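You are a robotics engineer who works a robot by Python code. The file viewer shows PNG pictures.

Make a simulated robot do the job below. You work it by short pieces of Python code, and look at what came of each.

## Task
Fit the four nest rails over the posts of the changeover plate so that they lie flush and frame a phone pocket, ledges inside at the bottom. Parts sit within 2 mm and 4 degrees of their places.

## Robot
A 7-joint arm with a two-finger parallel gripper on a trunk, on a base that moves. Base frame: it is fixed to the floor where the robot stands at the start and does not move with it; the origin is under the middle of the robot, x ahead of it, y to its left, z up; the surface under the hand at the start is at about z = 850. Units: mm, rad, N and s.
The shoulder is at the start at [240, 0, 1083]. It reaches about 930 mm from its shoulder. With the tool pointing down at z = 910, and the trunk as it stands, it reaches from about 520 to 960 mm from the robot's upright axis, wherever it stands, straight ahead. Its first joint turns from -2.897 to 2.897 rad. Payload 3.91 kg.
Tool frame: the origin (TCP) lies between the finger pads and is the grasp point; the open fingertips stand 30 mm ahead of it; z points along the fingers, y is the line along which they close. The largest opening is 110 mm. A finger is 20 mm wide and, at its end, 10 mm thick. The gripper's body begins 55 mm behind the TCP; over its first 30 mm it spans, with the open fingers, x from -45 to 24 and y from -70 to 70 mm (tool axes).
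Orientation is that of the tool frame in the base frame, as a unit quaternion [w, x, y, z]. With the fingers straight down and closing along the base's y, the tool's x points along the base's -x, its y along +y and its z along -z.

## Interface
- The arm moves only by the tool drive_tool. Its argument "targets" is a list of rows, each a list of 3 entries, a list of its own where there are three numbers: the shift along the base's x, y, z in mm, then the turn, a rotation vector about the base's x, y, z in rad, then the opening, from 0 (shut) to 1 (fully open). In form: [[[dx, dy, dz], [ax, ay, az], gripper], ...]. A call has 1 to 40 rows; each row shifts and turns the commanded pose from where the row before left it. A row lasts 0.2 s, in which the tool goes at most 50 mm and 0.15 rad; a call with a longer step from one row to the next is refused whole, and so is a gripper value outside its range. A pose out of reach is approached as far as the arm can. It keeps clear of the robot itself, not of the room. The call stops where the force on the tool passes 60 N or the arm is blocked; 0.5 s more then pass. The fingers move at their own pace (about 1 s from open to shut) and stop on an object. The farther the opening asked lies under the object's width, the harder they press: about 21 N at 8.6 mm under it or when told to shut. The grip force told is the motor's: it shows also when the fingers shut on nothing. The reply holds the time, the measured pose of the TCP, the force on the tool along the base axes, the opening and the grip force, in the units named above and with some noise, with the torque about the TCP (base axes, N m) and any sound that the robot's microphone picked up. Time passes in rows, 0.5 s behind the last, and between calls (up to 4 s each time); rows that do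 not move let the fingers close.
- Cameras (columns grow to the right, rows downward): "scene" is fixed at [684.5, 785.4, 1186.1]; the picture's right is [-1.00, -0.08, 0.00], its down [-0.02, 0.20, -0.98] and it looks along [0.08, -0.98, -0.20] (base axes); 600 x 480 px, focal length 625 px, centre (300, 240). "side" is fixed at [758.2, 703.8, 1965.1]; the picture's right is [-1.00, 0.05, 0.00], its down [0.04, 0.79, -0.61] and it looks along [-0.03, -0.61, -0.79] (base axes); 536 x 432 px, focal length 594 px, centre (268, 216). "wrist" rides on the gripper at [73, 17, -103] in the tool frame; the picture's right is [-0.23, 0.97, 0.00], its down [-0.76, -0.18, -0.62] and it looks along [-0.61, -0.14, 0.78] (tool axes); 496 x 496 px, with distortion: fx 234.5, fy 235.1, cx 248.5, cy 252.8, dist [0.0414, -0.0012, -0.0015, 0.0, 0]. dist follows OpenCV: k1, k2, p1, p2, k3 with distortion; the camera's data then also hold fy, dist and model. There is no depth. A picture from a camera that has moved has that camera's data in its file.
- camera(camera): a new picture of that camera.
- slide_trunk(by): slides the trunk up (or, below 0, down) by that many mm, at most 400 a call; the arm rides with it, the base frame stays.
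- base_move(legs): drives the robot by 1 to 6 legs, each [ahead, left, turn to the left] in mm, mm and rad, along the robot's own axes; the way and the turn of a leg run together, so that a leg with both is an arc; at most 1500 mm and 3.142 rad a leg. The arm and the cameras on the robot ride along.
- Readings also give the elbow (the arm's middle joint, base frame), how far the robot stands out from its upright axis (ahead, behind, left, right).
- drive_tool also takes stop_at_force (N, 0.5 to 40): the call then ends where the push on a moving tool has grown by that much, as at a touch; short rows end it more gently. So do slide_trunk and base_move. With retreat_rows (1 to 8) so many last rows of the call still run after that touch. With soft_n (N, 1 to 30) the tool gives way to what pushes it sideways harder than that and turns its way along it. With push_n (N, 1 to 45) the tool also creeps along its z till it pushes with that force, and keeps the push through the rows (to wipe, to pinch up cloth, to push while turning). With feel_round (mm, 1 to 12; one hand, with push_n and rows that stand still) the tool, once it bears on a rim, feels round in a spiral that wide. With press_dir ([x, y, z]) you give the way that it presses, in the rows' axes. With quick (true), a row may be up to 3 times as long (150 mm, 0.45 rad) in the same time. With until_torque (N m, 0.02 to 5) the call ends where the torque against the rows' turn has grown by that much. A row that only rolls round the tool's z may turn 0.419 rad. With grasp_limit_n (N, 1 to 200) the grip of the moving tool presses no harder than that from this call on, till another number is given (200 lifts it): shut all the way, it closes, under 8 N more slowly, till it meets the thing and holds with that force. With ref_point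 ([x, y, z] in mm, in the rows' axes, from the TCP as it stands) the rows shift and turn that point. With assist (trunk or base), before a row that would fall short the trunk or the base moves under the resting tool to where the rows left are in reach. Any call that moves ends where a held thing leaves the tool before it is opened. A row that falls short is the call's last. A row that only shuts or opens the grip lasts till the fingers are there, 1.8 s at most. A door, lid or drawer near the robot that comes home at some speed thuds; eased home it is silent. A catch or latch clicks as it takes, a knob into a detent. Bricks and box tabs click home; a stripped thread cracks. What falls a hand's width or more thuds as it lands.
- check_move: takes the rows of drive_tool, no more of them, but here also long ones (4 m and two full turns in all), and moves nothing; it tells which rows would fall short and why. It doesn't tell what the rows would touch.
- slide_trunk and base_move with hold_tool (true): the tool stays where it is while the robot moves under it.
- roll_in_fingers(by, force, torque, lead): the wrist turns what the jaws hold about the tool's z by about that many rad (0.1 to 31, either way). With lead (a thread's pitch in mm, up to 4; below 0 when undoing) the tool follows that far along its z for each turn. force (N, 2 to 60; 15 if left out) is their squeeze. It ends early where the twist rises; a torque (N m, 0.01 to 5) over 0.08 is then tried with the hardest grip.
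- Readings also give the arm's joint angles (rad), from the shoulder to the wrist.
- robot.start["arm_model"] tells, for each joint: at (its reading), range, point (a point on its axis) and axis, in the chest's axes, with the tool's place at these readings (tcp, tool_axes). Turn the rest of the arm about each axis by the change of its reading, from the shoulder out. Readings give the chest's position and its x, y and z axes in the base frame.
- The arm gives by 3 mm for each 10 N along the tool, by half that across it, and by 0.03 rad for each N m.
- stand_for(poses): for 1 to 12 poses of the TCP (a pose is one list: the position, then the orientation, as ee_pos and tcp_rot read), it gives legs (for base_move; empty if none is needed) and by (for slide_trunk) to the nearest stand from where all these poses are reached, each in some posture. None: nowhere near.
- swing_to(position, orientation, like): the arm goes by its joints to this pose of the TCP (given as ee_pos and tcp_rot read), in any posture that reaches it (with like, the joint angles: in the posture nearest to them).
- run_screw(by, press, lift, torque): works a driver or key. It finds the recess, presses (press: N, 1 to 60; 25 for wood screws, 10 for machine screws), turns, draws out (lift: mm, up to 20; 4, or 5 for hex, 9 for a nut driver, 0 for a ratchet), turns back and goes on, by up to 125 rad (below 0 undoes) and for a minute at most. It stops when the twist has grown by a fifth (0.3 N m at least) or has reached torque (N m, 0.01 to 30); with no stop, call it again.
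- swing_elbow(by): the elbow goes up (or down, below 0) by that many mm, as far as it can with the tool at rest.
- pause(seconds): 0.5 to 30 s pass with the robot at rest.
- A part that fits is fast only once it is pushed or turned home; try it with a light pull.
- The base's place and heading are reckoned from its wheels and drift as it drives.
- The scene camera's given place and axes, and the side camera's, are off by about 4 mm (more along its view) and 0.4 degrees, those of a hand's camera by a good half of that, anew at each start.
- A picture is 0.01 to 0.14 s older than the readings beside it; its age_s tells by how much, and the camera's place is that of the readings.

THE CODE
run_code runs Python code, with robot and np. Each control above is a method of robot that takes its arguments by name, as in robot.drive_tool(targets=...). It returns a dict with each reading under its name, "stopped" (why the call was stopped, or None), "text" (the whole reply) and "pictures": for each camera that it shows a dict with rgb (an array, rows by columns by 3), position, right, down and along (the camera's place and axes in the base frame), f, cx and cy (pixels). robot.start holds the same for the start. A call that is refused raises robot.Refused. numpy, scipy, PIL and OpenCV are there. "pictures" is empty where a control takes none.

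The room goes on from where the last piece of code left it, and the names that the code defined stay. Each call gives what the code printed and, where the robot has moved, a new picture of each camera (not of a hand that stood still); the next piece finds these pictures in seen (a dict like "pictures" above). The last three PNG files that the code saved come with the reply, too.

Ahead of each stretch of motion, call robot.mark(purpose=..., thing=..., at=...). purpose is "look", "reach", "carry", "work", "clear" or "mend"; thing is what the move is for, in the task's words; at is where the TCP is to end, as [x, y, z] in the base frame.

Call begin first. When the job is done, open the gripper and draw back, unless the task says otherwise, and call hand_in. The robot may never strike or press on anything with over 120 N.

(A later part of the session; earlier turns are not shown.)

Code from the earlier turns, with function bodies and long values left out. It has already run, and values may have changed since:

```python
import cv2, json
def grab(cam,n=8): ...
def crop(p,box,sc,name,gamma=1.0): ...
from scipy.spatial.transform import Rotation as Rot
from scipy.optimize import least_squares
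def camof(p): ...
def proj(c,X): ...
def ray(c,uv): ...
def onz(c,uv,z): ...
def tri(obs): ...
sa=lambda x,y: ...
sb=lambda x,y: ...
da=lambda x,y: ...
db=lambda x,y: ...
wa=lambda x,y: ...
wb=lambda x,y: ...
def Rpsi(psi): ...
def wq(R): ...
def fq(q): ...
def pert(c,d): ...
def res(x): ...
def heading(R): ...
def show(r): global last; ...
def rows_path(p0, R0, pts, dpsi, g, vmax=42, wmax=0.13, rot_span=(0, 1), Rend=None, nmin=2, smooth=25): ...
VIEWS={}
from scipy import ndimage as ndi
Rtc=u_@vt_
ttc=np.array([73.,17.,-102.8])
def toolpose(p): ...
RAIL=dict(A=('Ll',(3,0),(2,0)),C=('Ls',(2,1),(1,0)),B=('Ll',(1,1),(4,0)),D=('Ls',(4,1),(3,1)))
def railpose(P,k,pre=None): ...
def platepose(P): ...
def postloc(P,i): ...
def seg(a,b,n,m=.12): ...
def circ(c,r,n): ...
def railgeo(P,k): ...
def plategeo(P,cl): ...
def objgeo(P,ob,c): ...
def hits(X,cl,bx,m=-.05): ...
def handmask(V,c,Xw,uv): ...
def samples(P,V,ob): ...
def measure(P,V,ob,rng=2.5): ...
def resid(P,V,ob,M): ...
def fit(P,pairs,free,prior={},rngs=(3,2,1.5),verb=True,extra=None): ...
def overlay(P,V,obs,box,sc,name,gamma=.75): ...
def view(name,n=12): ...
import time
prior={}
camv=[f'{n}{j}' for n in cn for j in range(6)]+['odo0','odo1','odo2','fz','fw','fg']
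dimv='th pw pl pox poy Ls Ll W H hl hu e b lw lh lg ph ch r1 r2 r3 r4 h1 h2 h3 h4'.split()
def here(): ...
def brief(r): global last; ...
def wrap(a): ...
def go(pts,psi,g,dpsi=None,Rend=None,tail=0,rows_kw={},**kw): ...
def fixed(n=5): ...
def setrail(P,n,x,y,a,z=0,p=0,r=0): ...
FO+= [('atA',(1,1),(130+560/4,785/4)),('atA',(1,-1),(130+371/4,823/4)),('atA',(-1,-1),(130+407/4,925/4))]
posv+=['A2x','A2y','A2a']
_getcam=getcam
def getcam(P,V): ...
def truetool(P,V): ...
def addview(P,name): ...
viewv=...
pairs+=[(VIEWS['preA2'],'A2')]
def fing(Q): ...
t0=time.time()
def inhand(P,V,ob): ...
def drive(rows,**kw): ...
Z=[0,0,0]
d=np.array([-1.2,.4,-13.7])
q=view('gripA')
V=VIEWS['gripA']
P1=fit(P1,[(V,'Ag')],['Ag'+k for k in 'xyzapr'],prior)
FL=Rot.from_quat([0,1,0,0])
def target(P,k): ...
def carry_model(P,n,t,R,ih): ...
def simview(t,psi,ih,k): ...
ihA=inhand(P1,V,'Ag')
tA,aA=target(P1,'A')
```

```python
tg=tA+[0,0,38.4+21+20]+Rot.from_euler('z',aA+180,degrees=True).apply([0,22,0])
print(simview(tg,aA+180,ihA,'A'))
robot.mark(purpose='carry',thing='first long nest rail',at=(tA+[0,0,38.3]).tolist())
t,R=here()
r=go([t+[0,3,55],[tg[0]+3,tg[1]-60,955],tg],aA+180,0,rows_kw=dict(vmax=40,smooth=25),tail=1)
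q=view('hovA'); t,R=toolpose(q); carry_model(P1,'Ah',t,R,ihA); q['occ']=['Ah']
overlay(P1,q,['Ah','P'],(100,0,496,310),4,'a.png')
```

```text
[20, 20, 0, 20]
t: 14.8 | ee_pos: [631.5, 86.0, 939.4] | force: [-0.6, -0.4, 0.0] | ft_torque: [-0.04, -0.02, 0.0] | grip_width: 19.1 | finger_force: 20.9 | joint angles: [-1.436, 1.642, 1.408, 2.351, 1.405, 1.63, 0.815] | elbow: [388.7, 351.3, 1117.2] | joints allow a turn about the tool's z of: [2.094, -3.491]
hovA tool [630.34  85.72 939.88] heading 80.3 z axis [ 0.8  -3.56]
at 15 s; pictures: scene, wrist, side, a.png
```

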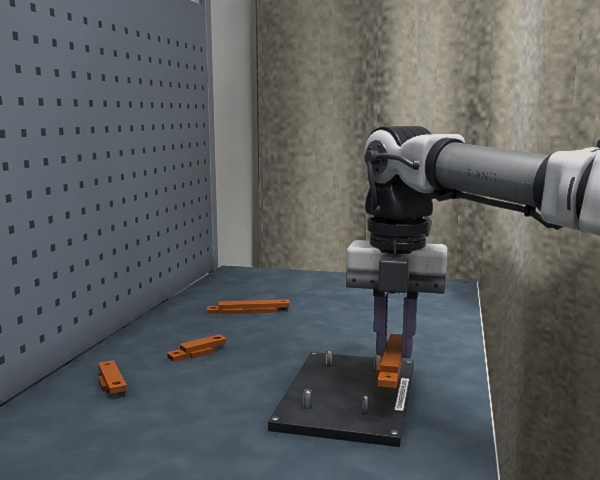

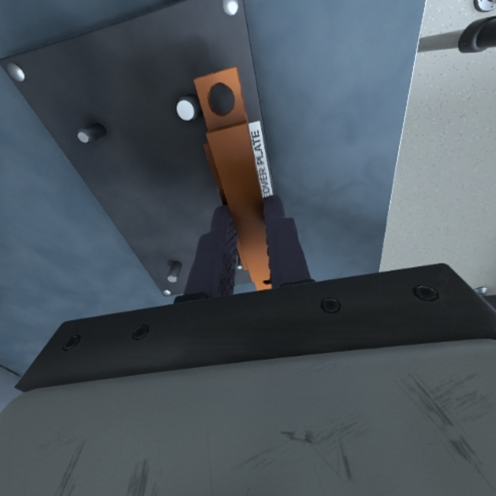

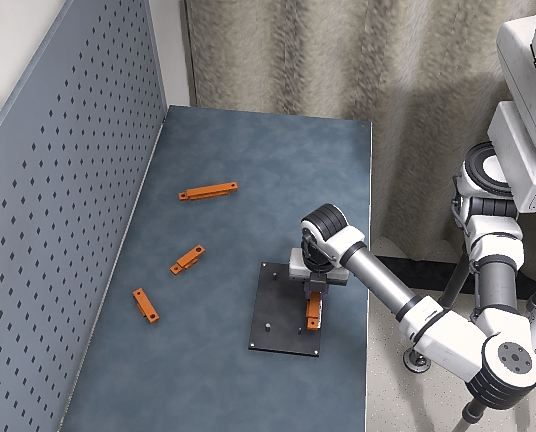

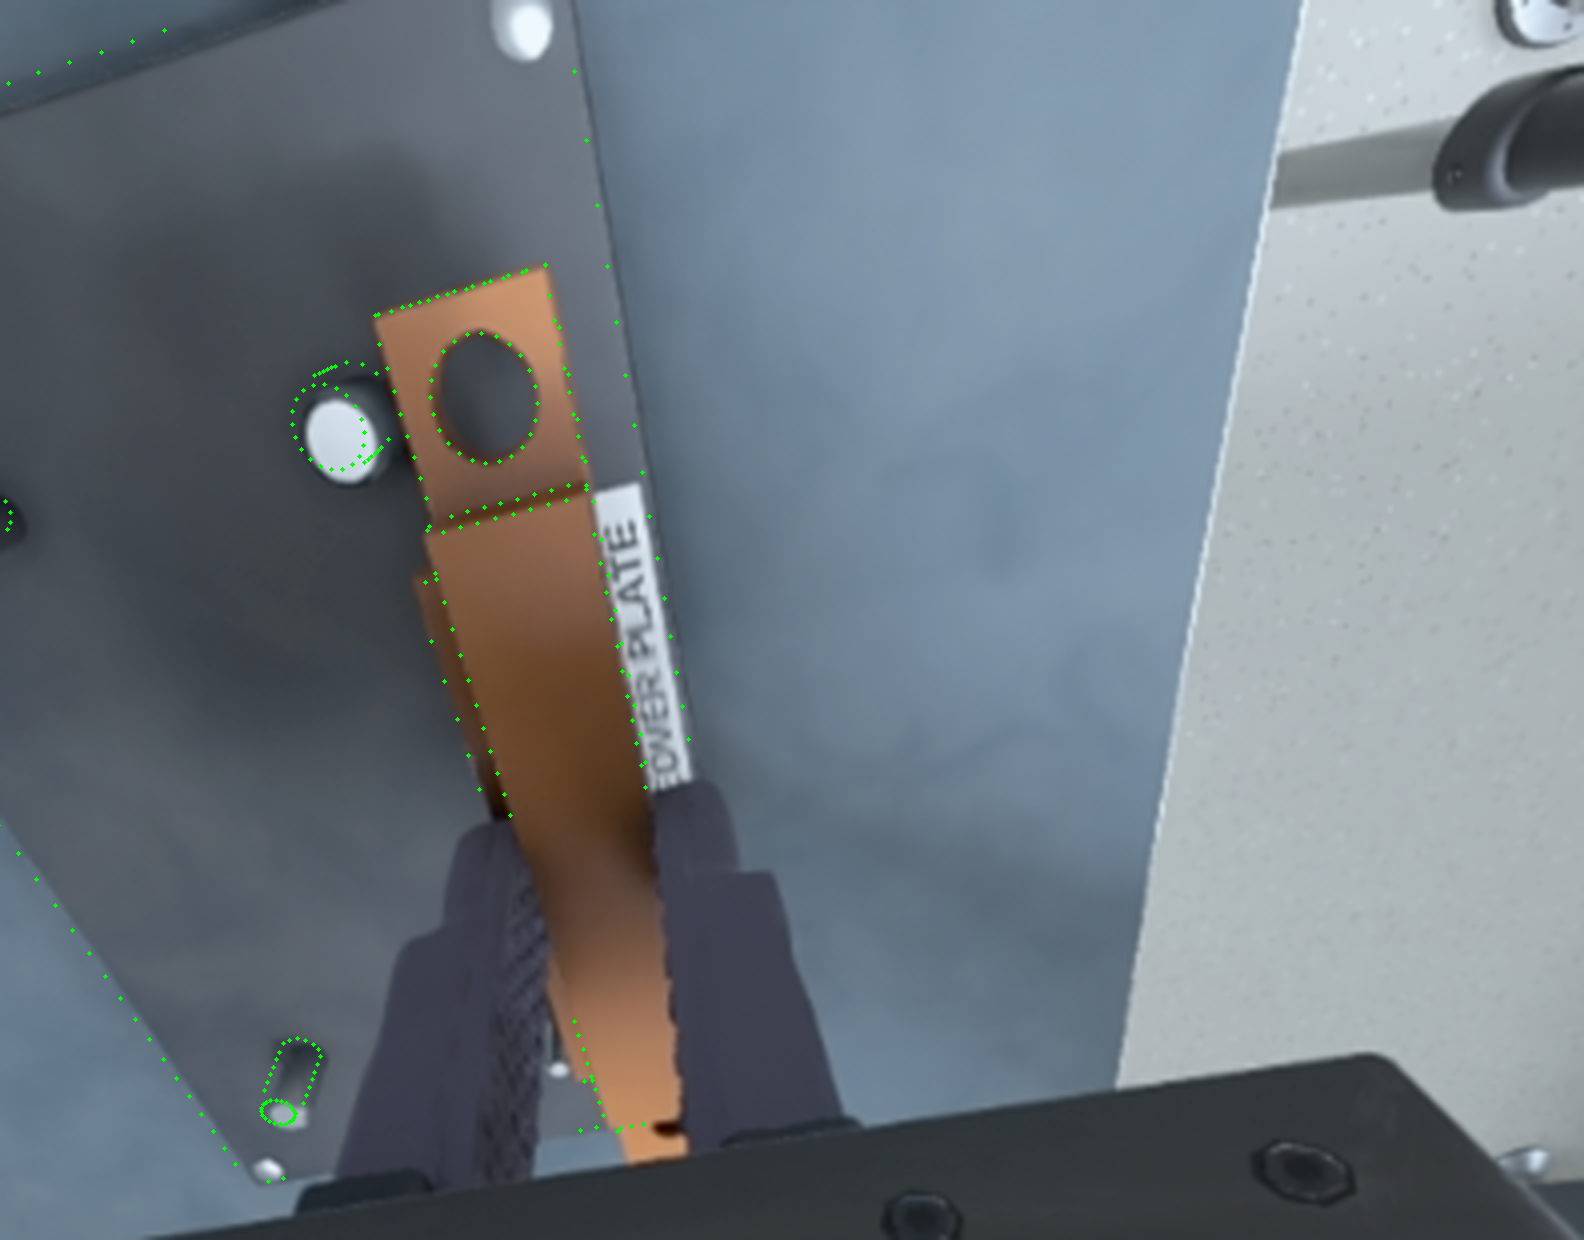

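```python
GM=np.zeros((496*4,496*4),np.uint8)
for poly in([(508,820),(470,828),(452,850),(443,925),(400,945),(340,1175),(300,1190),(300,1220),(535,1180),(550,960),(545,900)],[(652,790),(700,778),(725,795),(742,868),(775,872),(845,1115),(860,1130),(688,1160),(672,980)]):
    cv2.fillPoly(GM,[np.array(poly)+[400,0]],1)
cv2.fillPoly(GM,[(np.array([(0,410),(15,388),(62,322),(445,263),(496,310),(496,496),(0,496)])*4)],1)
GD=ndi.distance_transform_edt(1-GM)/4
_handmask=handmask
def handmask(V,c,Xw,uv):
    if V['kind']=='wrist' and V['state']['grip_width']<21:
        return ndi.map_coordinates(GD,[uv[:,1]*4,uv[:,0]*4],order=0,mode='nearest')<V.get('gm',1.2)
    return _handmask(V,c,Xw,uv)
def addview(P,name):
    ks=[f'v_{name}{j}' for j in range(6)]
    for j,k in enumerate(ks): P.setdefault(k,0.); prior[k]=(0,1.5 if j<3 else .25)
    return ks
for n in('start','base','preA','atA','preA2'): addview(P1,n)
def initview(P,V,obs):
    ks=addview(P,V['name'])
    def f(x):
        Q=dict(P);Q.update(zip(ks,x)); R,t=platepose(Q); c=getcam(Q,V)
        return np.r_[np.concatenate([(proj(c,R@(postloc(Q,i)+[0,0,Q['ph']])+t)[0]-uv)/.4 for i,uv in obs.items()]),[x[j]/prior[k][1] for j,k in enumerate(ks)]]
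    o=least_squares(f,np.zeros(6)); P.update(zip(ks,o.x)); print(o.x,o.fun*.4)
V=VIEWS['hovA']
initview(P1,V,{1:(84,137),2:(185.3,110.2),3:(239.7,267.4),4:(171.8,279.2)})
P1=fit(P1,[(V,'P')],addview(P1,'hovA'),prior,rngs=(2.5,1.5))
overlay(P1,V,['Ah','P'],(0,0,300,310),4,'a.png')
overlay(P1,V,['P'],(70,80,210,155),10,'b.png')
overlay(P1,V,['P'],(150,240,290,305),10,'c.png')
```

```text
[ 0.51 -1.13  0.59 -0.28 -0.1  -0.05] [-0.28  0.14  0.23  0.01  0.03 -0.07 -0.04 -0.19  0.14 -0.3   0.16 -0.45 -0.16 -0.09]
v_hovA0=0.59±0.37, v_hovA1=-1.54±0.35, v_hovA2=0.25±0.22, v_hovA3=-0.14±0.09, v_hovA4=-0.08±0.11, v_hovA5=-0.13±0.06
[('hovA', 'P', 184, 0.15)]
at 15 s; pictures: a.png, b.png, c.png
```

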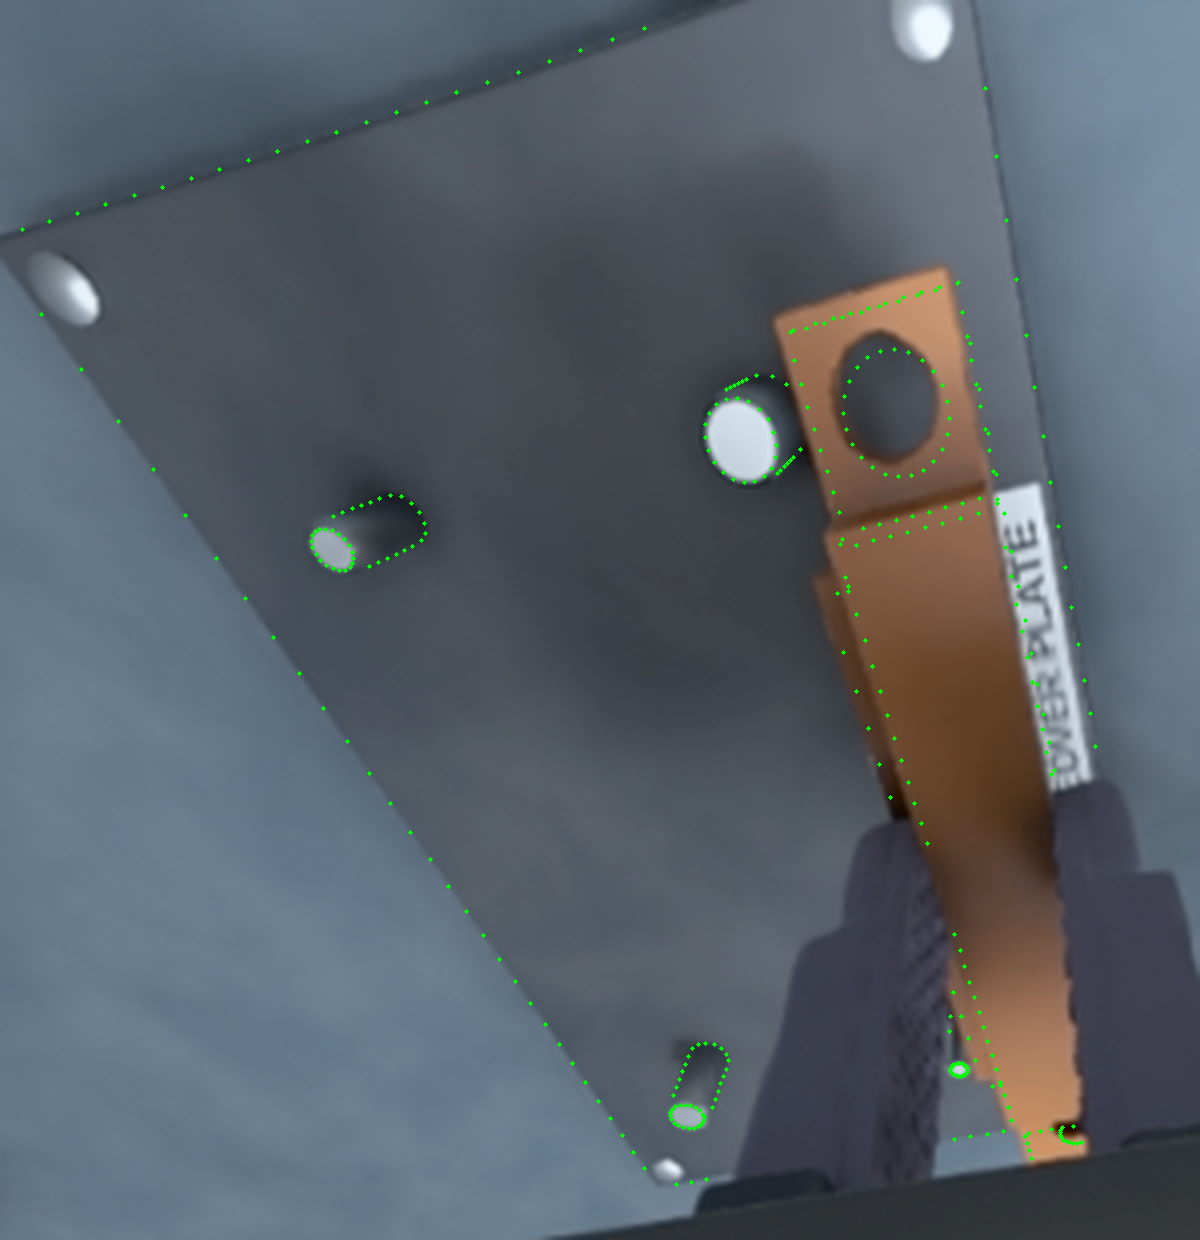

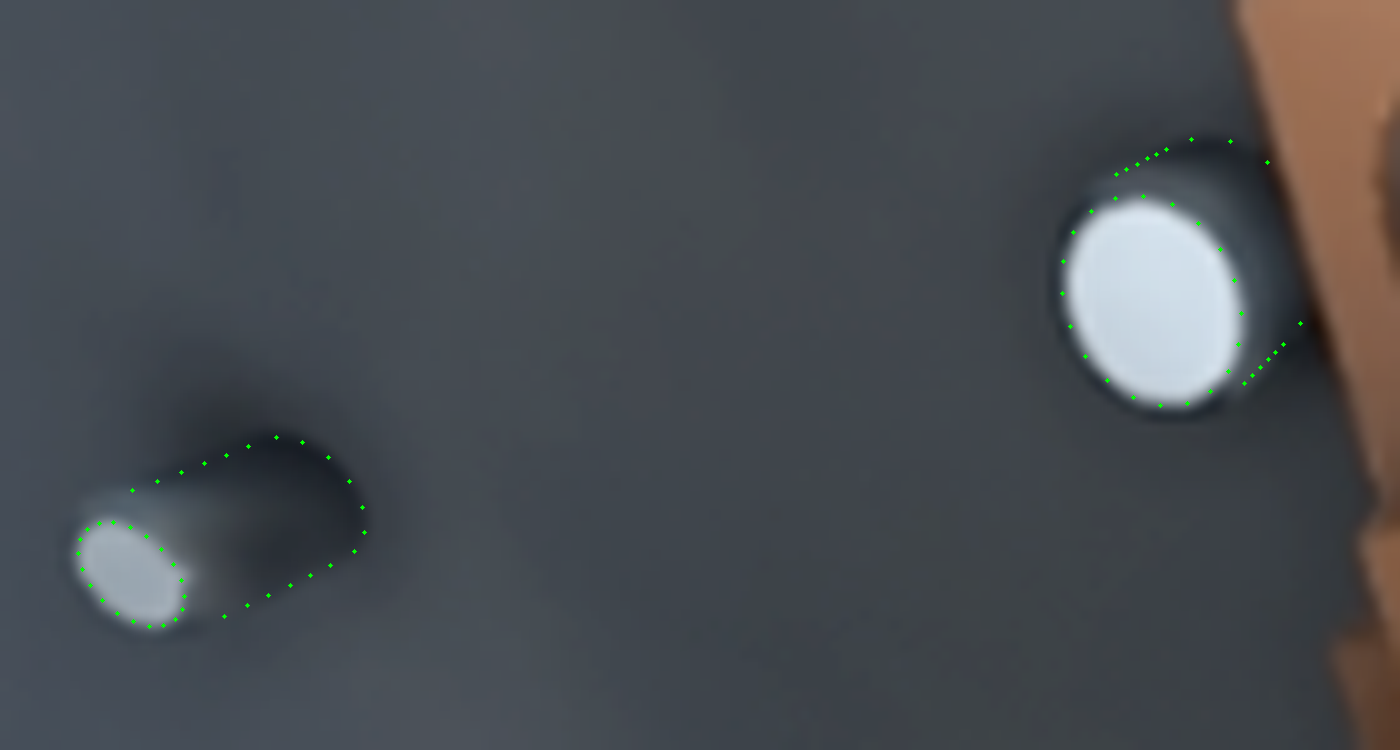

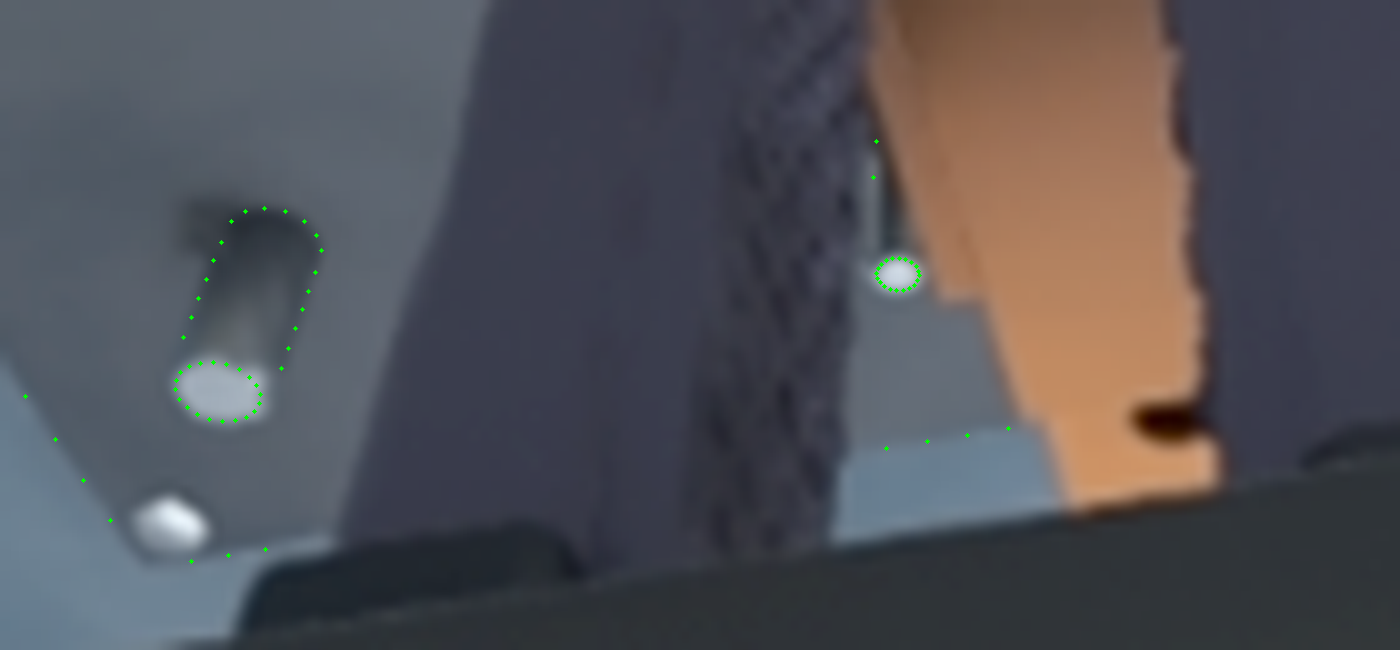

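```python
V=VIEWS['hovA']; t,R=truetool(P1,V); carry_model(P1,'Ah',t,R,ihA)
Fh=fixed(); 
P1['Agz']=P1['Agp']=P1['Agr']=0
viewv+=addview(P1,'hovA')+addview(P1,'gripA')
pairs+=[(V,'P'),(V,'Ah'),(VIEWS['gripA'],'Ag'),(Fh['scene'],'Ah')]
posv+=['Ah'+k for k in 'xyzapr']+['Ag'+k for k in 'xya']
def ex(Q):
    a=inhand(Q,VIEWS['hovA'],'Ah');b=inhand(Q,VIEWS['gripA'],'Ag')
    return np.r_[fing(Q),(a[0]-b[0])/.1,wrap(a[1]-b[1])/.1]
_toolpose=toolpose
def toolpose(p):
    if not p.get('tp'): p['tp']=_toolpose(p)
    return p['tp']
t0=time.time()
P1=fit(P1,pairs,camv+posv+dimv+viewv,prior,rngs=(2,1.3),extra=ex); print(time.time()-t0)
def offsets(P,ob,verb=True):
    k=ob[0]; R,t=railpose(P,k,ob); Rp,tp=platepose(P); L=P[RAIL[k][0]]/2
    e=[Rp@postloc(P,RAIL[k][j][0])+tp-(R@[s*L,0,0]+t) for j,s in((1,-1),(2,1))]
    da=wrap(target(P,k)[1]-P[ob+'a'])
    if verb: print('to go: hole1',e[0],'hole2',e[1],'yaw',round(da,2),'pitch,roll',round(P[ob+'p'],2),round(P[ob+'r'],2))
    return (e[0]+e[1])/2,da
ihA=inhand(P1,V,'Ah'); print(ihA); offsets(P1,'Ah')
overlay(P1,V,['Ah','P'],(160,50,300,305),5,'a.png')
overlay(P1,Fh['scene'],['Ah','P'],(340,320,430,425),10,'b.png')
```

```text
scene0=2.30±1.80, scene1=4.95±1.96, scene2=3.94±1.33, scene3=0.37±0.05, scene4=0.12±0.11, scene5=0.18±0.05, side0=-2.47±2.45, side1=-0.65±2.36, side2=-0.82±2.63, side3=0.32±0.10, side4=-0.05±0.11, side5=-0.05±0.12, wrist0=-1.36±0.46, wrist1=-1.07±0.31, wrist2=2.88±0.91, wrist3=-0.06±0.10, wrist4=-0.01±0.11, wrist5=-0.13±0.10, odo0=0.27±1.22, odo1=-0.13±1.25, odo2=0.00±0.12, fz=29.74±0.66, fw=9.63±0.15, fg=0.74±0.19, zt=850.97±1.18, px=687.99±0.77, py=77.49±0.86, pa=-9.55±0.12, Ax=661.06±0.77, Ay=-163.30±0.81, Aa=-34.48±0.13, Bx=860.19±0.99, By=-251.13±1.04, Ba=9.71±0.21, Cx=902.77±0.97, Cy=-50.65±1.00, Ca=41.26±0.40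, Dx=985.32±1.10, Dy=64.46±1.17, Da=-59.23±0.31, A2x=664.44±0.96, A2y=-240.14±0.91, A2a=-22.12±0.19, Ahx=631.33±0.77, Ahy=84.75±0.86, Ahz=50.58±0.35, Aha=-99.96±0.14, Ahp=-0.48±0.19, Ahr=0.24±0.27, Agx=665.08±1.62, Agy=-240.01±1.62, Aga=-22.22±0.28, th=10.85±0.25, pw=142.22±0.39, pl=208.41±0.52, pox=-3.88±0.14, poy=-0.18±0.17, Ls=65.84±0.18, Ll=123.53±0.29, W=19.71±0.08, H=15.35±0.19, hl=7.20±0.18, hu=8.21±0.34, e=9.90±0.06, b=10.40±0.12, lw=4.80±0.08, lh=7.83±0.37, lg=16.69±0.18, ph=21.03±0.19, ch=0.98±0.11, r1=3.80±0.11, r2=5.85±0.11, r3=2.88±0.13, r4=4.88±0.13, h1=3.80±0.17, h2=6.20±0.04, h3=2.94±0.05, h4=4.89±0.22, v_start0=0.27±1.22, v_start1=-0.13±1.25, v_start2=-0.77±0.86, v_start3=0.01±0.12, v_start4=0.13±0.15, v_start5=0.00±0.15, v_base0=-0.05±0.99, v_base1=0.53±0.89, v_base2=-0.15±0.78, v_base3=-0.08±0.11, v_base4=0.10±0.13, v_base5=0.03±0.11, v_preA0=0.33±0.91, v_preA1=-0.09±0.90, v_preA2=-0.16±0.63, v_preA3=0.04±0.15, v_preA4=-0.09±0.18, v_preA5=-0.01±0.11, v_atA0=-0.05±0.89, v_atA1=0.09±1.07, v_atA2=-0.50±0.73, v_atA3=0.13±0.19, v_atA4=0.05±0.19, v_atA5=-0.01±0.16, v_preA20=-0.71±1.01, v_preA21=0.60±0.96, v_preA22=0.53±0.64, v_preA23=-0.02±0.22, v_preA24=0.15±0.19, v_preA25=0.11±0.17, v_hovA0=0.41±0.83, v_hovA1=-1.59±0.86, v_hovA2=-0.00±0.63, v_hovA3=-0.07±0.13, v_hovA4=-0.10±0.14, v_hovA5=-0.05±0.12, v_gripA0=0.03±1.50, v_gripA1=0.04±1.50, v_gripA2=0.53±0.64, v_gripA3=-0.03±0.21, v_gripA4=0.16±0.18, v_gripA5=0.00±0.25
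[('scene', 'A', 127, 0.1), ('scene', 'B', 145, 0.13), ('scene', 'C', 120, 0.18), ('scene', 'D', 110, 0.15), ('scene', 'P', 153, 0.19), ('side', 'A', 152, 0.1), ('side', 'B', 142, 0.08), ('side', 'C', 120, 0.14), ('side', 'D', 116, 0.07), ('side', 'P', 224, 0.2), ('start', 'A', 166, 0.24), ('start', 'B', 69, 0.16), ('start', 'P', 209, 0.18), ('base', 'A', 147, 0.14), ('base', 'B', 114, 0.11), ('base', 'C', 74, 0.25), ('base', 'P', 224, 0.13), ('preA', 'A', 158, 0.16), ('preA', 'P', 128, 0.17), ('atA', 'A2', 85, 0.16), ('atA', 'P', 51, 0.15), ('preA2', 'A2', 149, 0.11), ('hovA', 'P', 172, 0.11), ('hovA', 'Ah', 106, 0.16), ('gripA', 'Ag', 104, 0.15), ('scene', 'Ah', 93, 0.24)]
40.70681023597717
(array([  0.96,  -0.1 , -38.33]), array([179.79,  -0.23,   0.05]))
to go: hole1 [ 23.76  -1.72 -39.21] hole2 [ 24.63  -1.87 -40.24] yaw 0.41 pitch,roll -0.48 0.24
at 15 s; pictures: a.png, b.png
```

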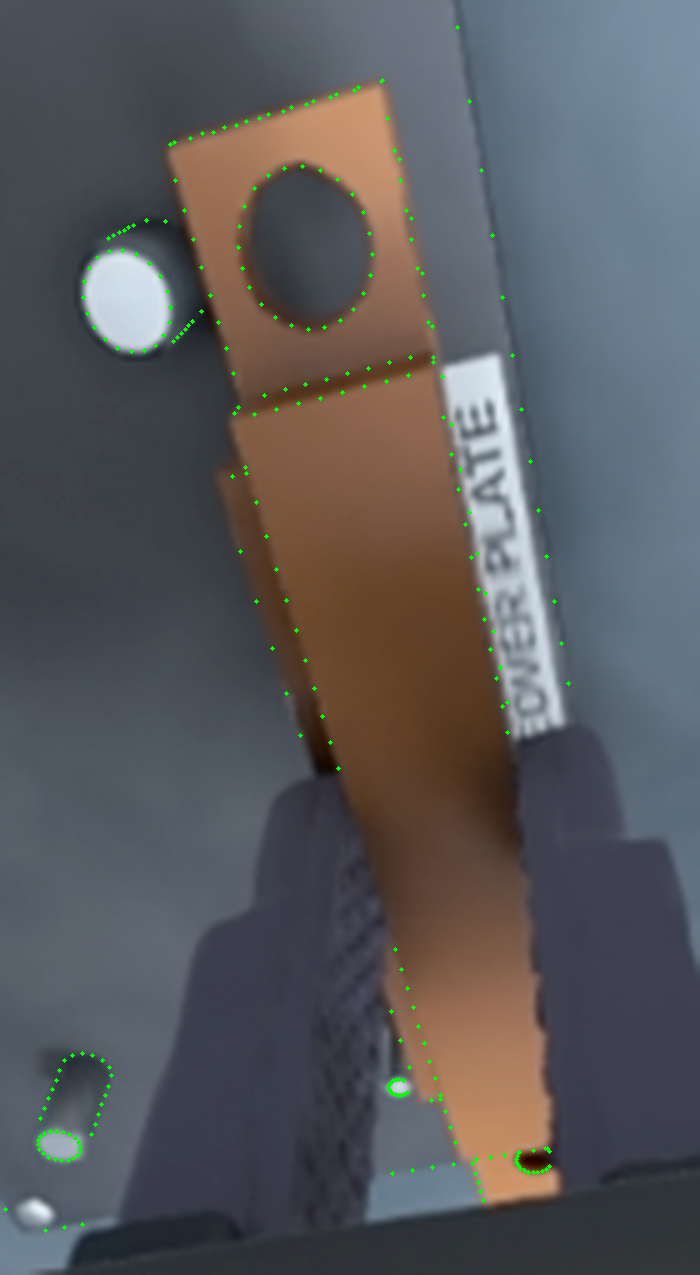

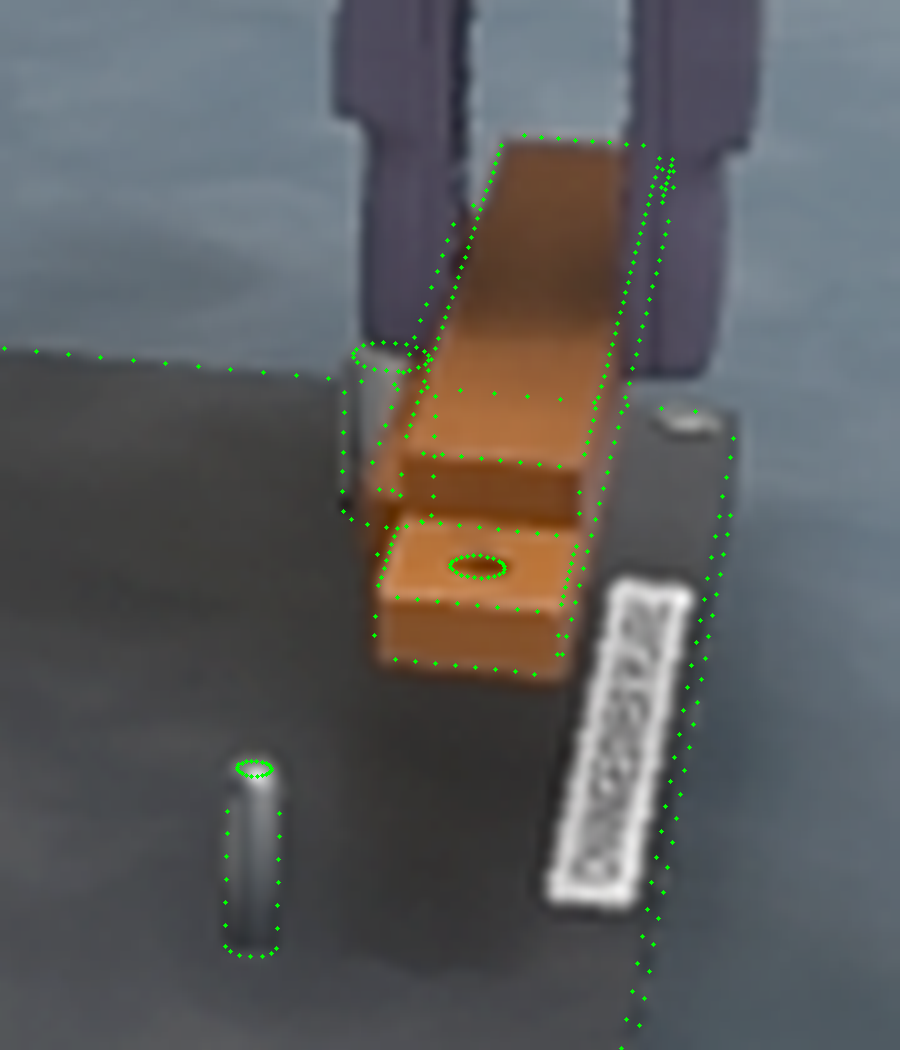

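```python
def railhits(P,o2,c,Xw,m):
    R2,t2,cl,E2,bx=objgeo(P,o2,c); X=(Xw-t2)@R2; h=hits(X,cl,bx,m); Ln,e1,e2=RAIL[o2[0]]; d=cl-X
    for s,(i,u) in((-1,e1),(1,e2)):
        ok=np.ones(len(X),bool)
        for z in((P['hu'],P['H']) if u else (0,P['hl'])):
            q=X+d*((z-X[:,2])/d[:,2])[:,None]; ok&=(np.hypot(q[:,0]-s*P[Ln]/2,q[:,1])<P[f'r{i}']+.3-.8*max(m,0))|(X[:,2]>z)
        h&=~(ok&(np.hypot(X[:,0]-s*P[Ln]/2,X[:,1])<12))
    return h
_samples=samples
def samples(P,V,ob):
    occ=V.pop('occ',[]); s=_samples(P,V,ob); V['occ']=occ
    if occ:
        c=getcam(P,V); R,t,cl,E,bx=objgeo(P,ob,c); Xw=np.vstack([e[0] for e in E])@R.T+t
        for o2 in occ:
            if o2!=ob: s['vis']&=~railhits(P,o2,c,Xw,V.get('om',1.0))
    return s
def delta(P,V,ob,h,tilt=.8):
    t,R=truetool(P,V); Rr,tr=railpose(P,ob[0],ob); tt,a=target(P,ob[0])
    dR=Rot.from_euler('ZYX',[a,P[ob+'p']*(1-tilt),P[ob+'r']*(1-tilt)],degrees=True)*Rot.from_matrix(Rr).inv()
    return tt+[0,0,h]-dR.apply(tr-t)-t,dR.as_rotvec()
placed=[]
def check(name,prev,k,ih,rngs=(4,2,1.3),pics=True,slack=(.4,.3)):
    global P1
    V=view(name); ks=addview(P1,name); ob=k+'_'+name
    for j in range(6): P1[ks[j]]=P1[f'v_{prev}{j}']
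    pr=dict(prior); pr.update({ks[j]:(P1[ks[j]],1. if j<3 else .12) for j in range(6)})
    V['occ']=[ob]+placed; t,R=truetool(P1,V); carry_model(P1,ob,t,R,ih)
    for rg in rngs:
        P1=fit(P1,[(V,'P')],ks,pr,rngs=(rg,),verb=rg==rngs[-1]); t,R=truetool(P1,V); carry_model(P1,ob,t,R,ih)
    def ex2(Q):
        a=inhand(Q,V,ob); return np.r_[(a[0]-ih[0])/slack[0],wrap(a[1]-ih[1])/slack[1]]
    P1=fit(P1,[(V,ob)],[ob+s for s in 'xyzapr'],{},rngs=(2.5,1.3),extra=ex2)
    print('in hand',inhand(P1,V,ob)); offsets(P1,ob)
    if pics: overlay(P1,V,[ob,'P'],(40,20,400,310),4,'a.png')
    return V,ob
d,w=delta(P1,V,'Ah',24.2); print(d,w*1000)
fr=[.25,.4,.25,.1,0]; fz=[.12,.25,.28,.23,.12]
r=drive([[[d[0]*a,d[1]*a,d[2]*b],w*a,0] for a,b in zip(fr,fz)])
V,ob=check('alA','hovA','A',ihA)
```

```text
[ 24.29  -2.07 -15.53] [7.12 2.2  7.09]
t: 16.1 | ee_pos: [657.5, 83.3, 927.3] | force: [0.7, -0.6, -0.1] | ft_torque: [0.0, -0.05, 0.03] | grip_width: 19.1 | finger_force: 20.8 | joint angles: [-1.374, 1.639, 1.457, 2.283, 1.449, 1.616, 0.824] | elbow: [409.3, 347.0, 1113.9] | joints allow a turn about the tool's z of: [2.094, -3.84]
alA tool [656.8   82.41 925.82] heading 80.53 z axis [0.22 5.9 ]
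v_alA0=-1.08±0.32, v_alA1=-0.27±0.27, v_alA2=1.76±0.21, v_alA3=-0.03±0.08, v_alA4=-0.01±0.09, v_alA5=-0.12±0.06
[('alA', 'P', 116, 0.16)]
A_alAx=656.02±0.07, A_alAy=83.22±0.05, A_alAz=38.41±0.21, A_alAa=-99.78±0.06, A_alAp=-0.02±0.19, A_alAr=0.08±0.27
[('alA', 'A_alA', 106, 0.17)]
in hand (array([  0.96,  -0.1 , -38.21]), array([179.81,  -0.33,   0.11]))
to go: hole1 [ -0.75  -0.23 -27.54] hole2 [ -0.26  -0.31 -27.58] yaw 0.23 pitch,roll -0.02 0.08
at 16 s; pictures: scene, wrist, side, a.png
```

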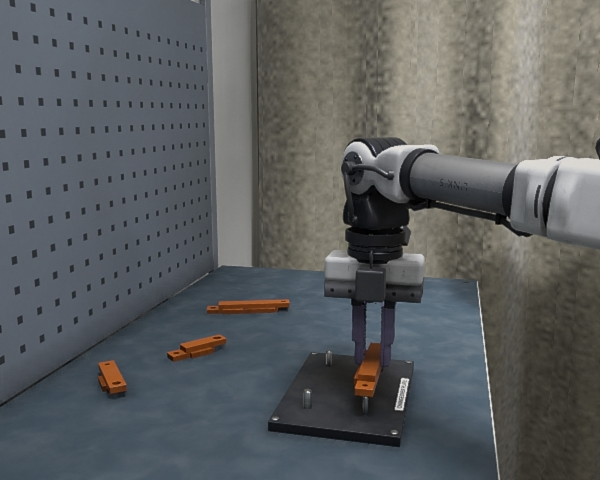

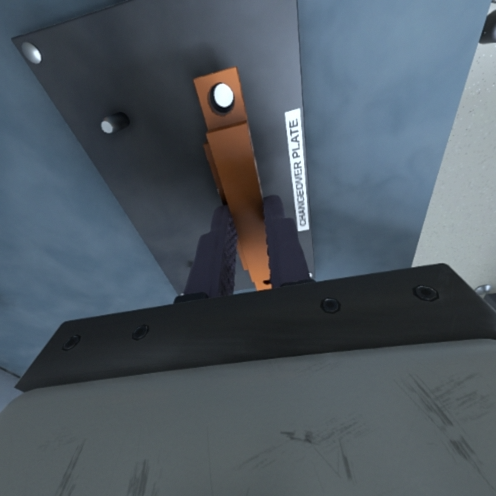

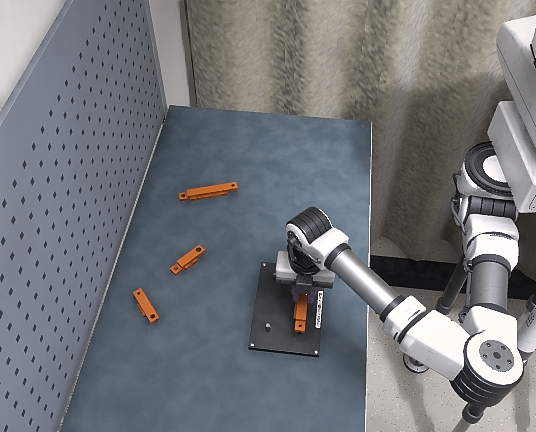

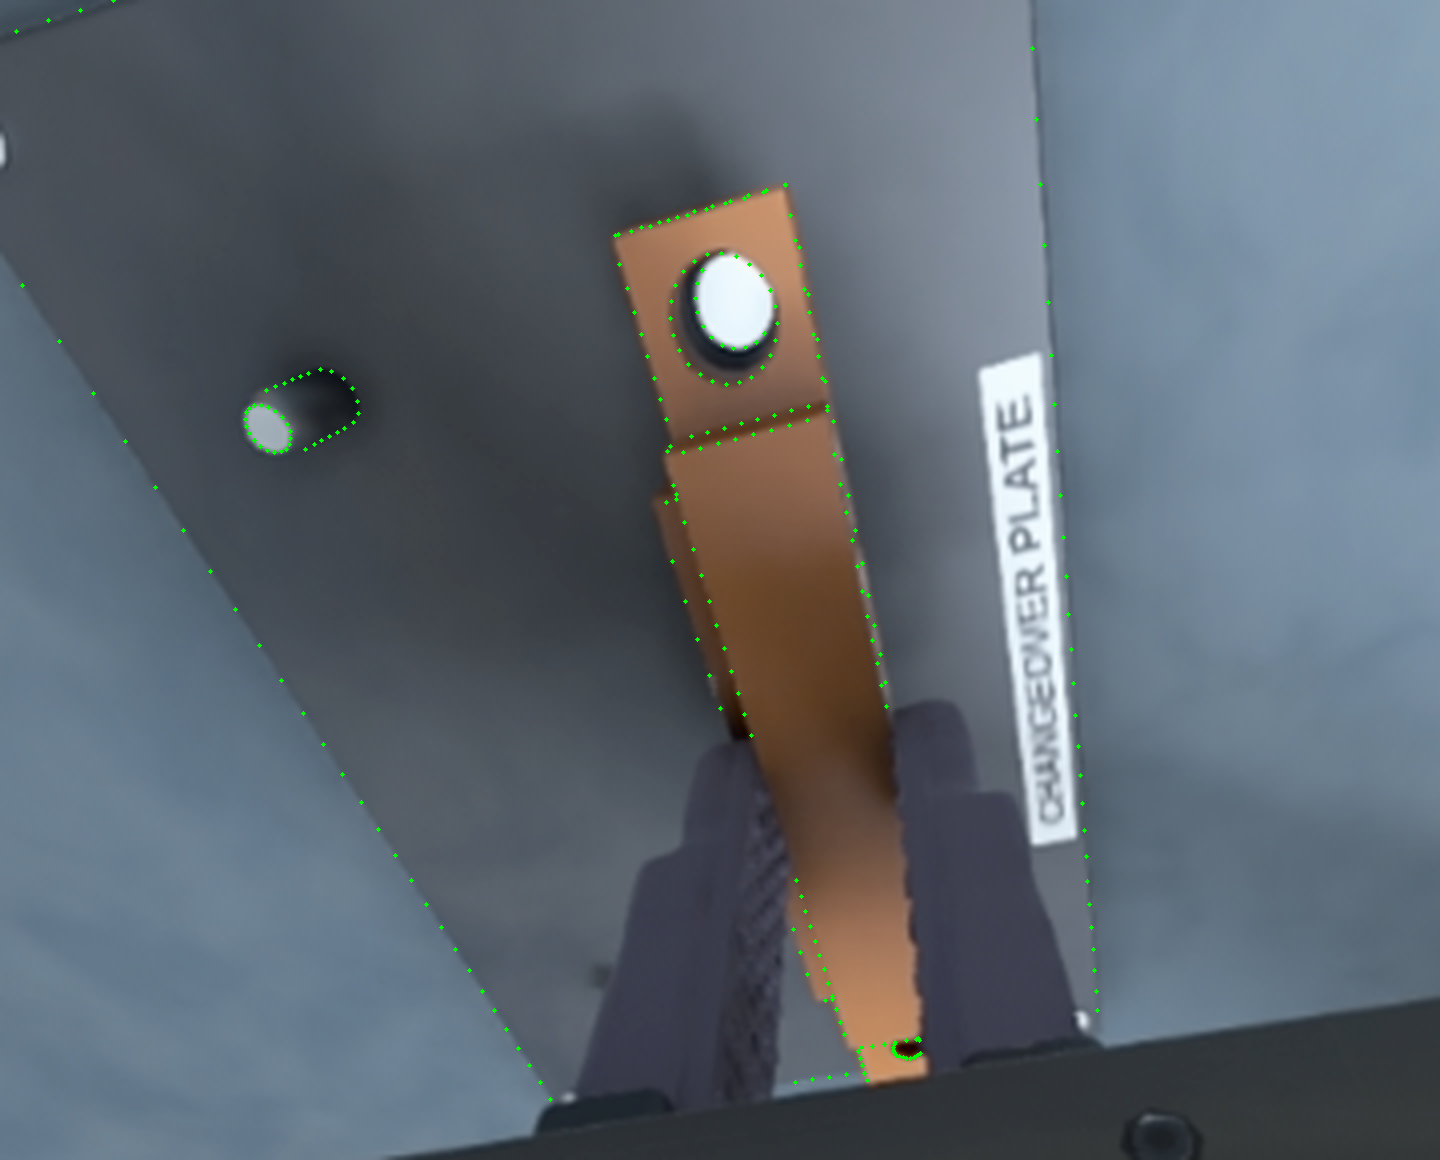

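```python
d,w=delta(P1,V,ob,22.3,tilt=0); print(d,w*1000)
r=drive([[d*.6,w*.6,0],[d*.4,w*.4,0]],stop_at_force=4)
V,ob=check('alA2','alA','A',ihA)
```

```text
[-0.5  -0.27 -5.26] [-0. -0.  4.]
t: 17.0 | ee_pos: [655.7, 84.5, 921.8] | force: [0.1, 0.6, -0.9] | ft_torque: [-0.04, -0.01, -0.02] | grip_width: 19.1 | finger_force: 21.0 | joint angles: [-1.375, 1.634, 1.47, 2.288, 1.461, 1.611, 0.813] | elbow: [407.5, 345.2, 1111.9] | joints allow a turn about the tool's z of: [2.094, -3.84]
alA2 tool [654.36  83.41 921.88] heading 81.03 z axis [-0.05  5.42]
v_alA20=-0.00±0.29, v_alA21=-0.96±0.27, v_alA22=0.43±0.22, v_alA23=-0.03±0.09, v_alA24=-0.03±0.09, v_alA25=-0.13±0.06
[('alA2', 'P', 116, 0.13)]
A_alA2x=654.70±0.07, A_alA2y=83.52±0.05, A_alA2z=33.08±0.20, A_alA2a=-99.28±0.06, A_alA2p=0.01±0.18, A_alA2r=0.11±0.27
[('alA2', 'A_alA2', 101, 0.16)]
in hand (array([  0.96,  -0.11, -38.26]), array([179.82,  -0.28,   0.13]))
to go: hole1 [  1.11  -0.62 -22.24] hole2 [  0.53  -0.53 -22.22] yaw -0.27 pitch,roll 0.01 0.11
at 17 s; pictures: scene, wrist, side, a.png
```

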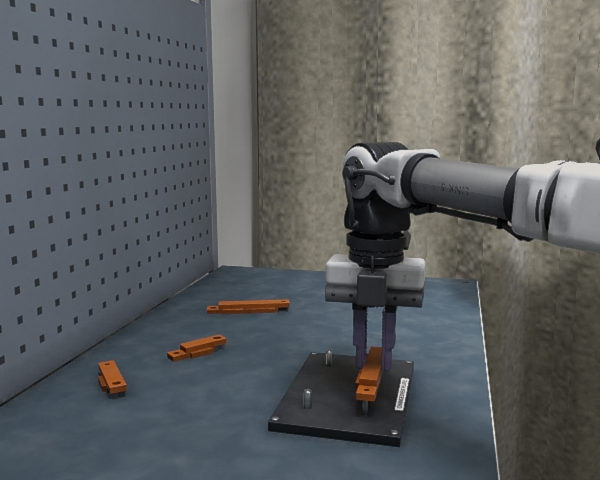

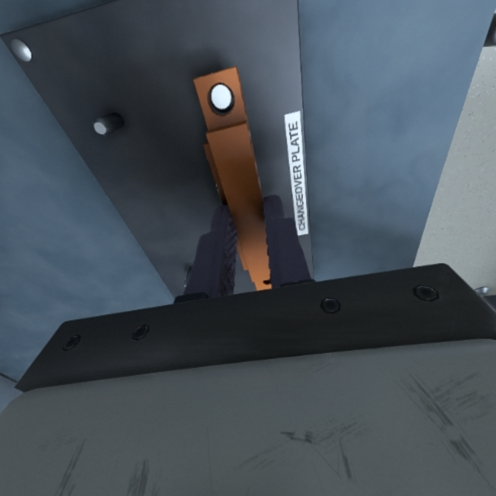

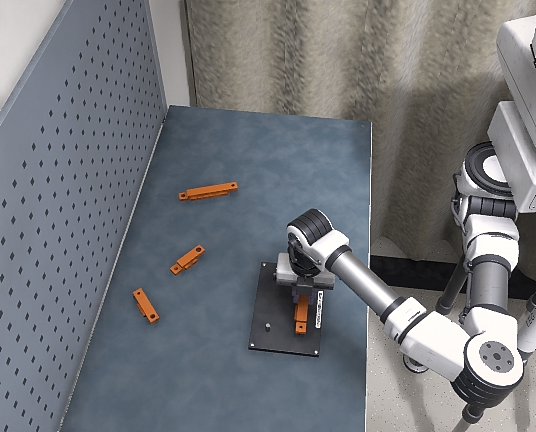

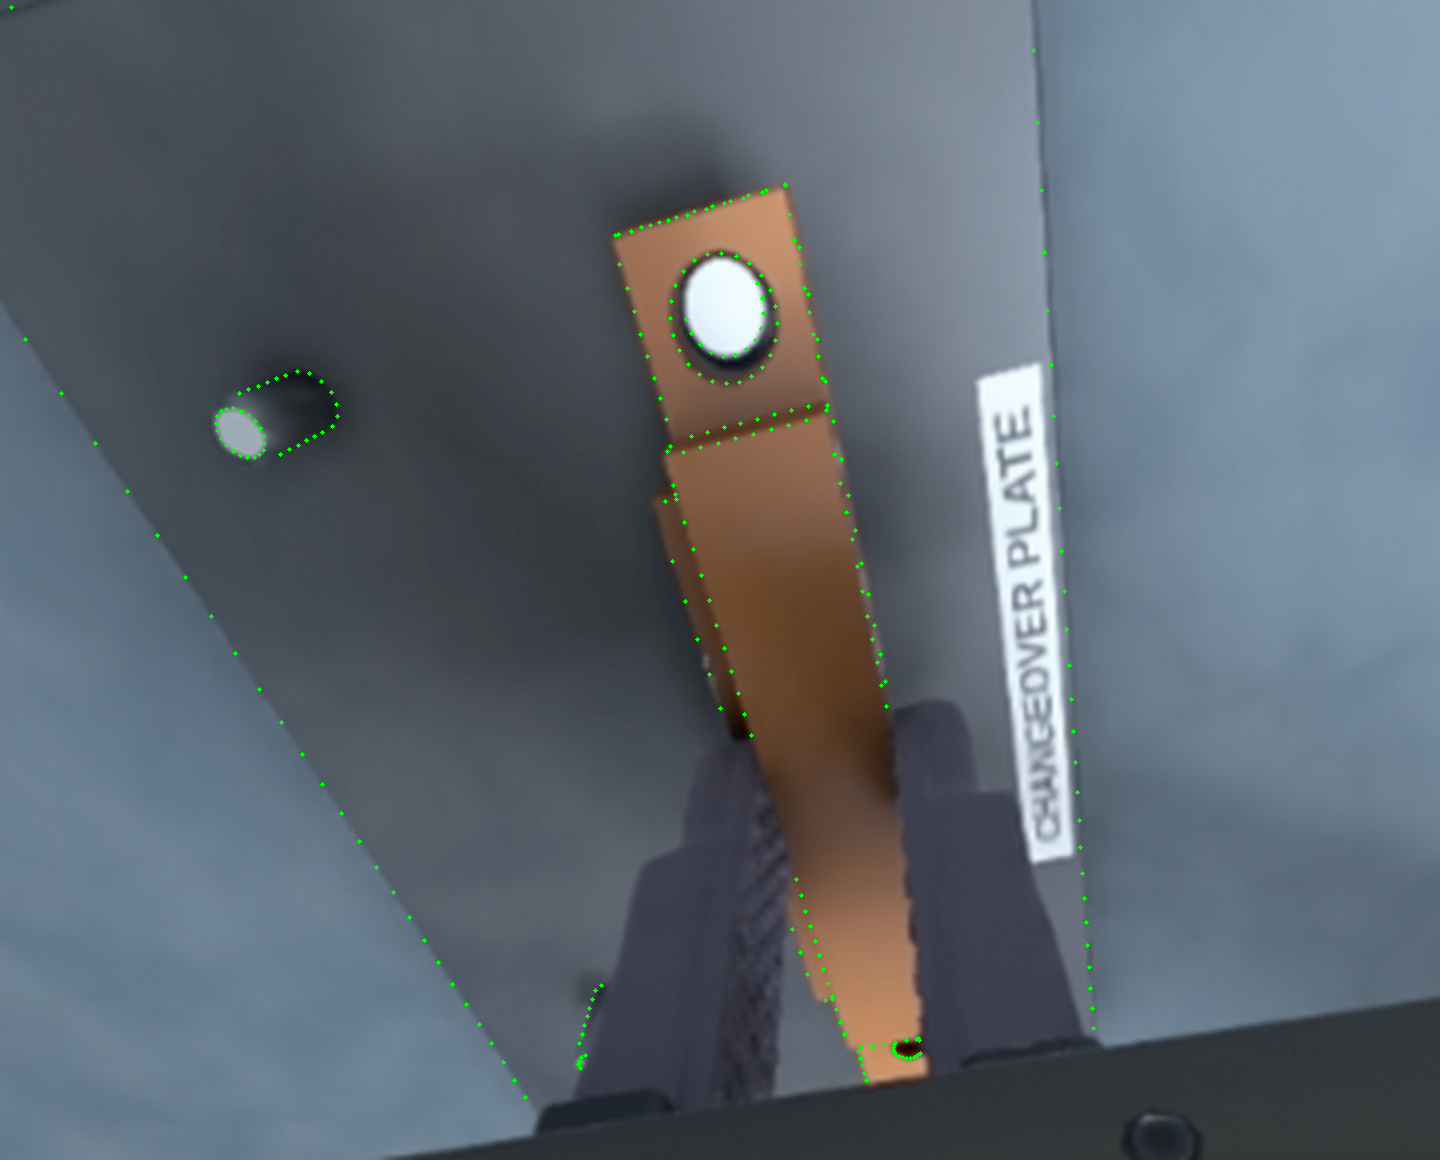

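```python
d,w=delta(P1,V,ob,22.,tilt=0)
r=drive([[[d[0]*.75,d[1]*.75,-.5],w*.5,0],[[0,0,-1.5],Z,0],[[0,0,-2],Z,0],[[0,0,-2.5],Z,0]],stop_at_force=6)
V,ob=check('alA3','alA2','A',ihA)
```

```text
t: 18.2 | ee_pos: [656.4, 83.3, 915.0] | force: [0.4, 0.4, -0.8] | ft_torque: [0.02, 0.03, -0.06] | grip_width: 19.1 | finger_force: 21.0 | joint angles: [-1.372, 1.627, 1.484, 2.29, 1.477, 1.602, 0.813] | elbow: [411.9, 345.7, 1107.6] | joints allow a turn about the tool's z of: [2.094, -3.84]
alA3 tool [654.85  83.62 915.19] heading 80.8 z axis [-0.01  5.64]
v_alA30=0.31±0.25, v_alA31=-1.92±0.22, v_alA32=1.08±0.16, v_alA33=-0.10±0.07, v_alA34=-0.04±0.08, v_alA35=-0.04±0.05
[('alA3', 'P', 131, 0.14)]
A_alA3x=655.58±0.07, A_alA3y=82.56±0.05, A_alA3z=26.87±0.21, A_alA3a=-99.43±0.06, A_alA3p=-0.01±0.18, A_alA3r=0.14±0.27
[('alA3', 'A_alA3', 102, 0.14)]
in hand (array([  0.94,  -0.17, -38.44]), array([179.81,  -0.24,   0.14]))
to go: hole1 [  0.07   0.37 -16.  ] hole2 [ -0.18   0.41 -16.03] yaw -0.12 pitch,roll -0.01 0.14
at 18 s; pictures: scene, wrist, side, a.png
```

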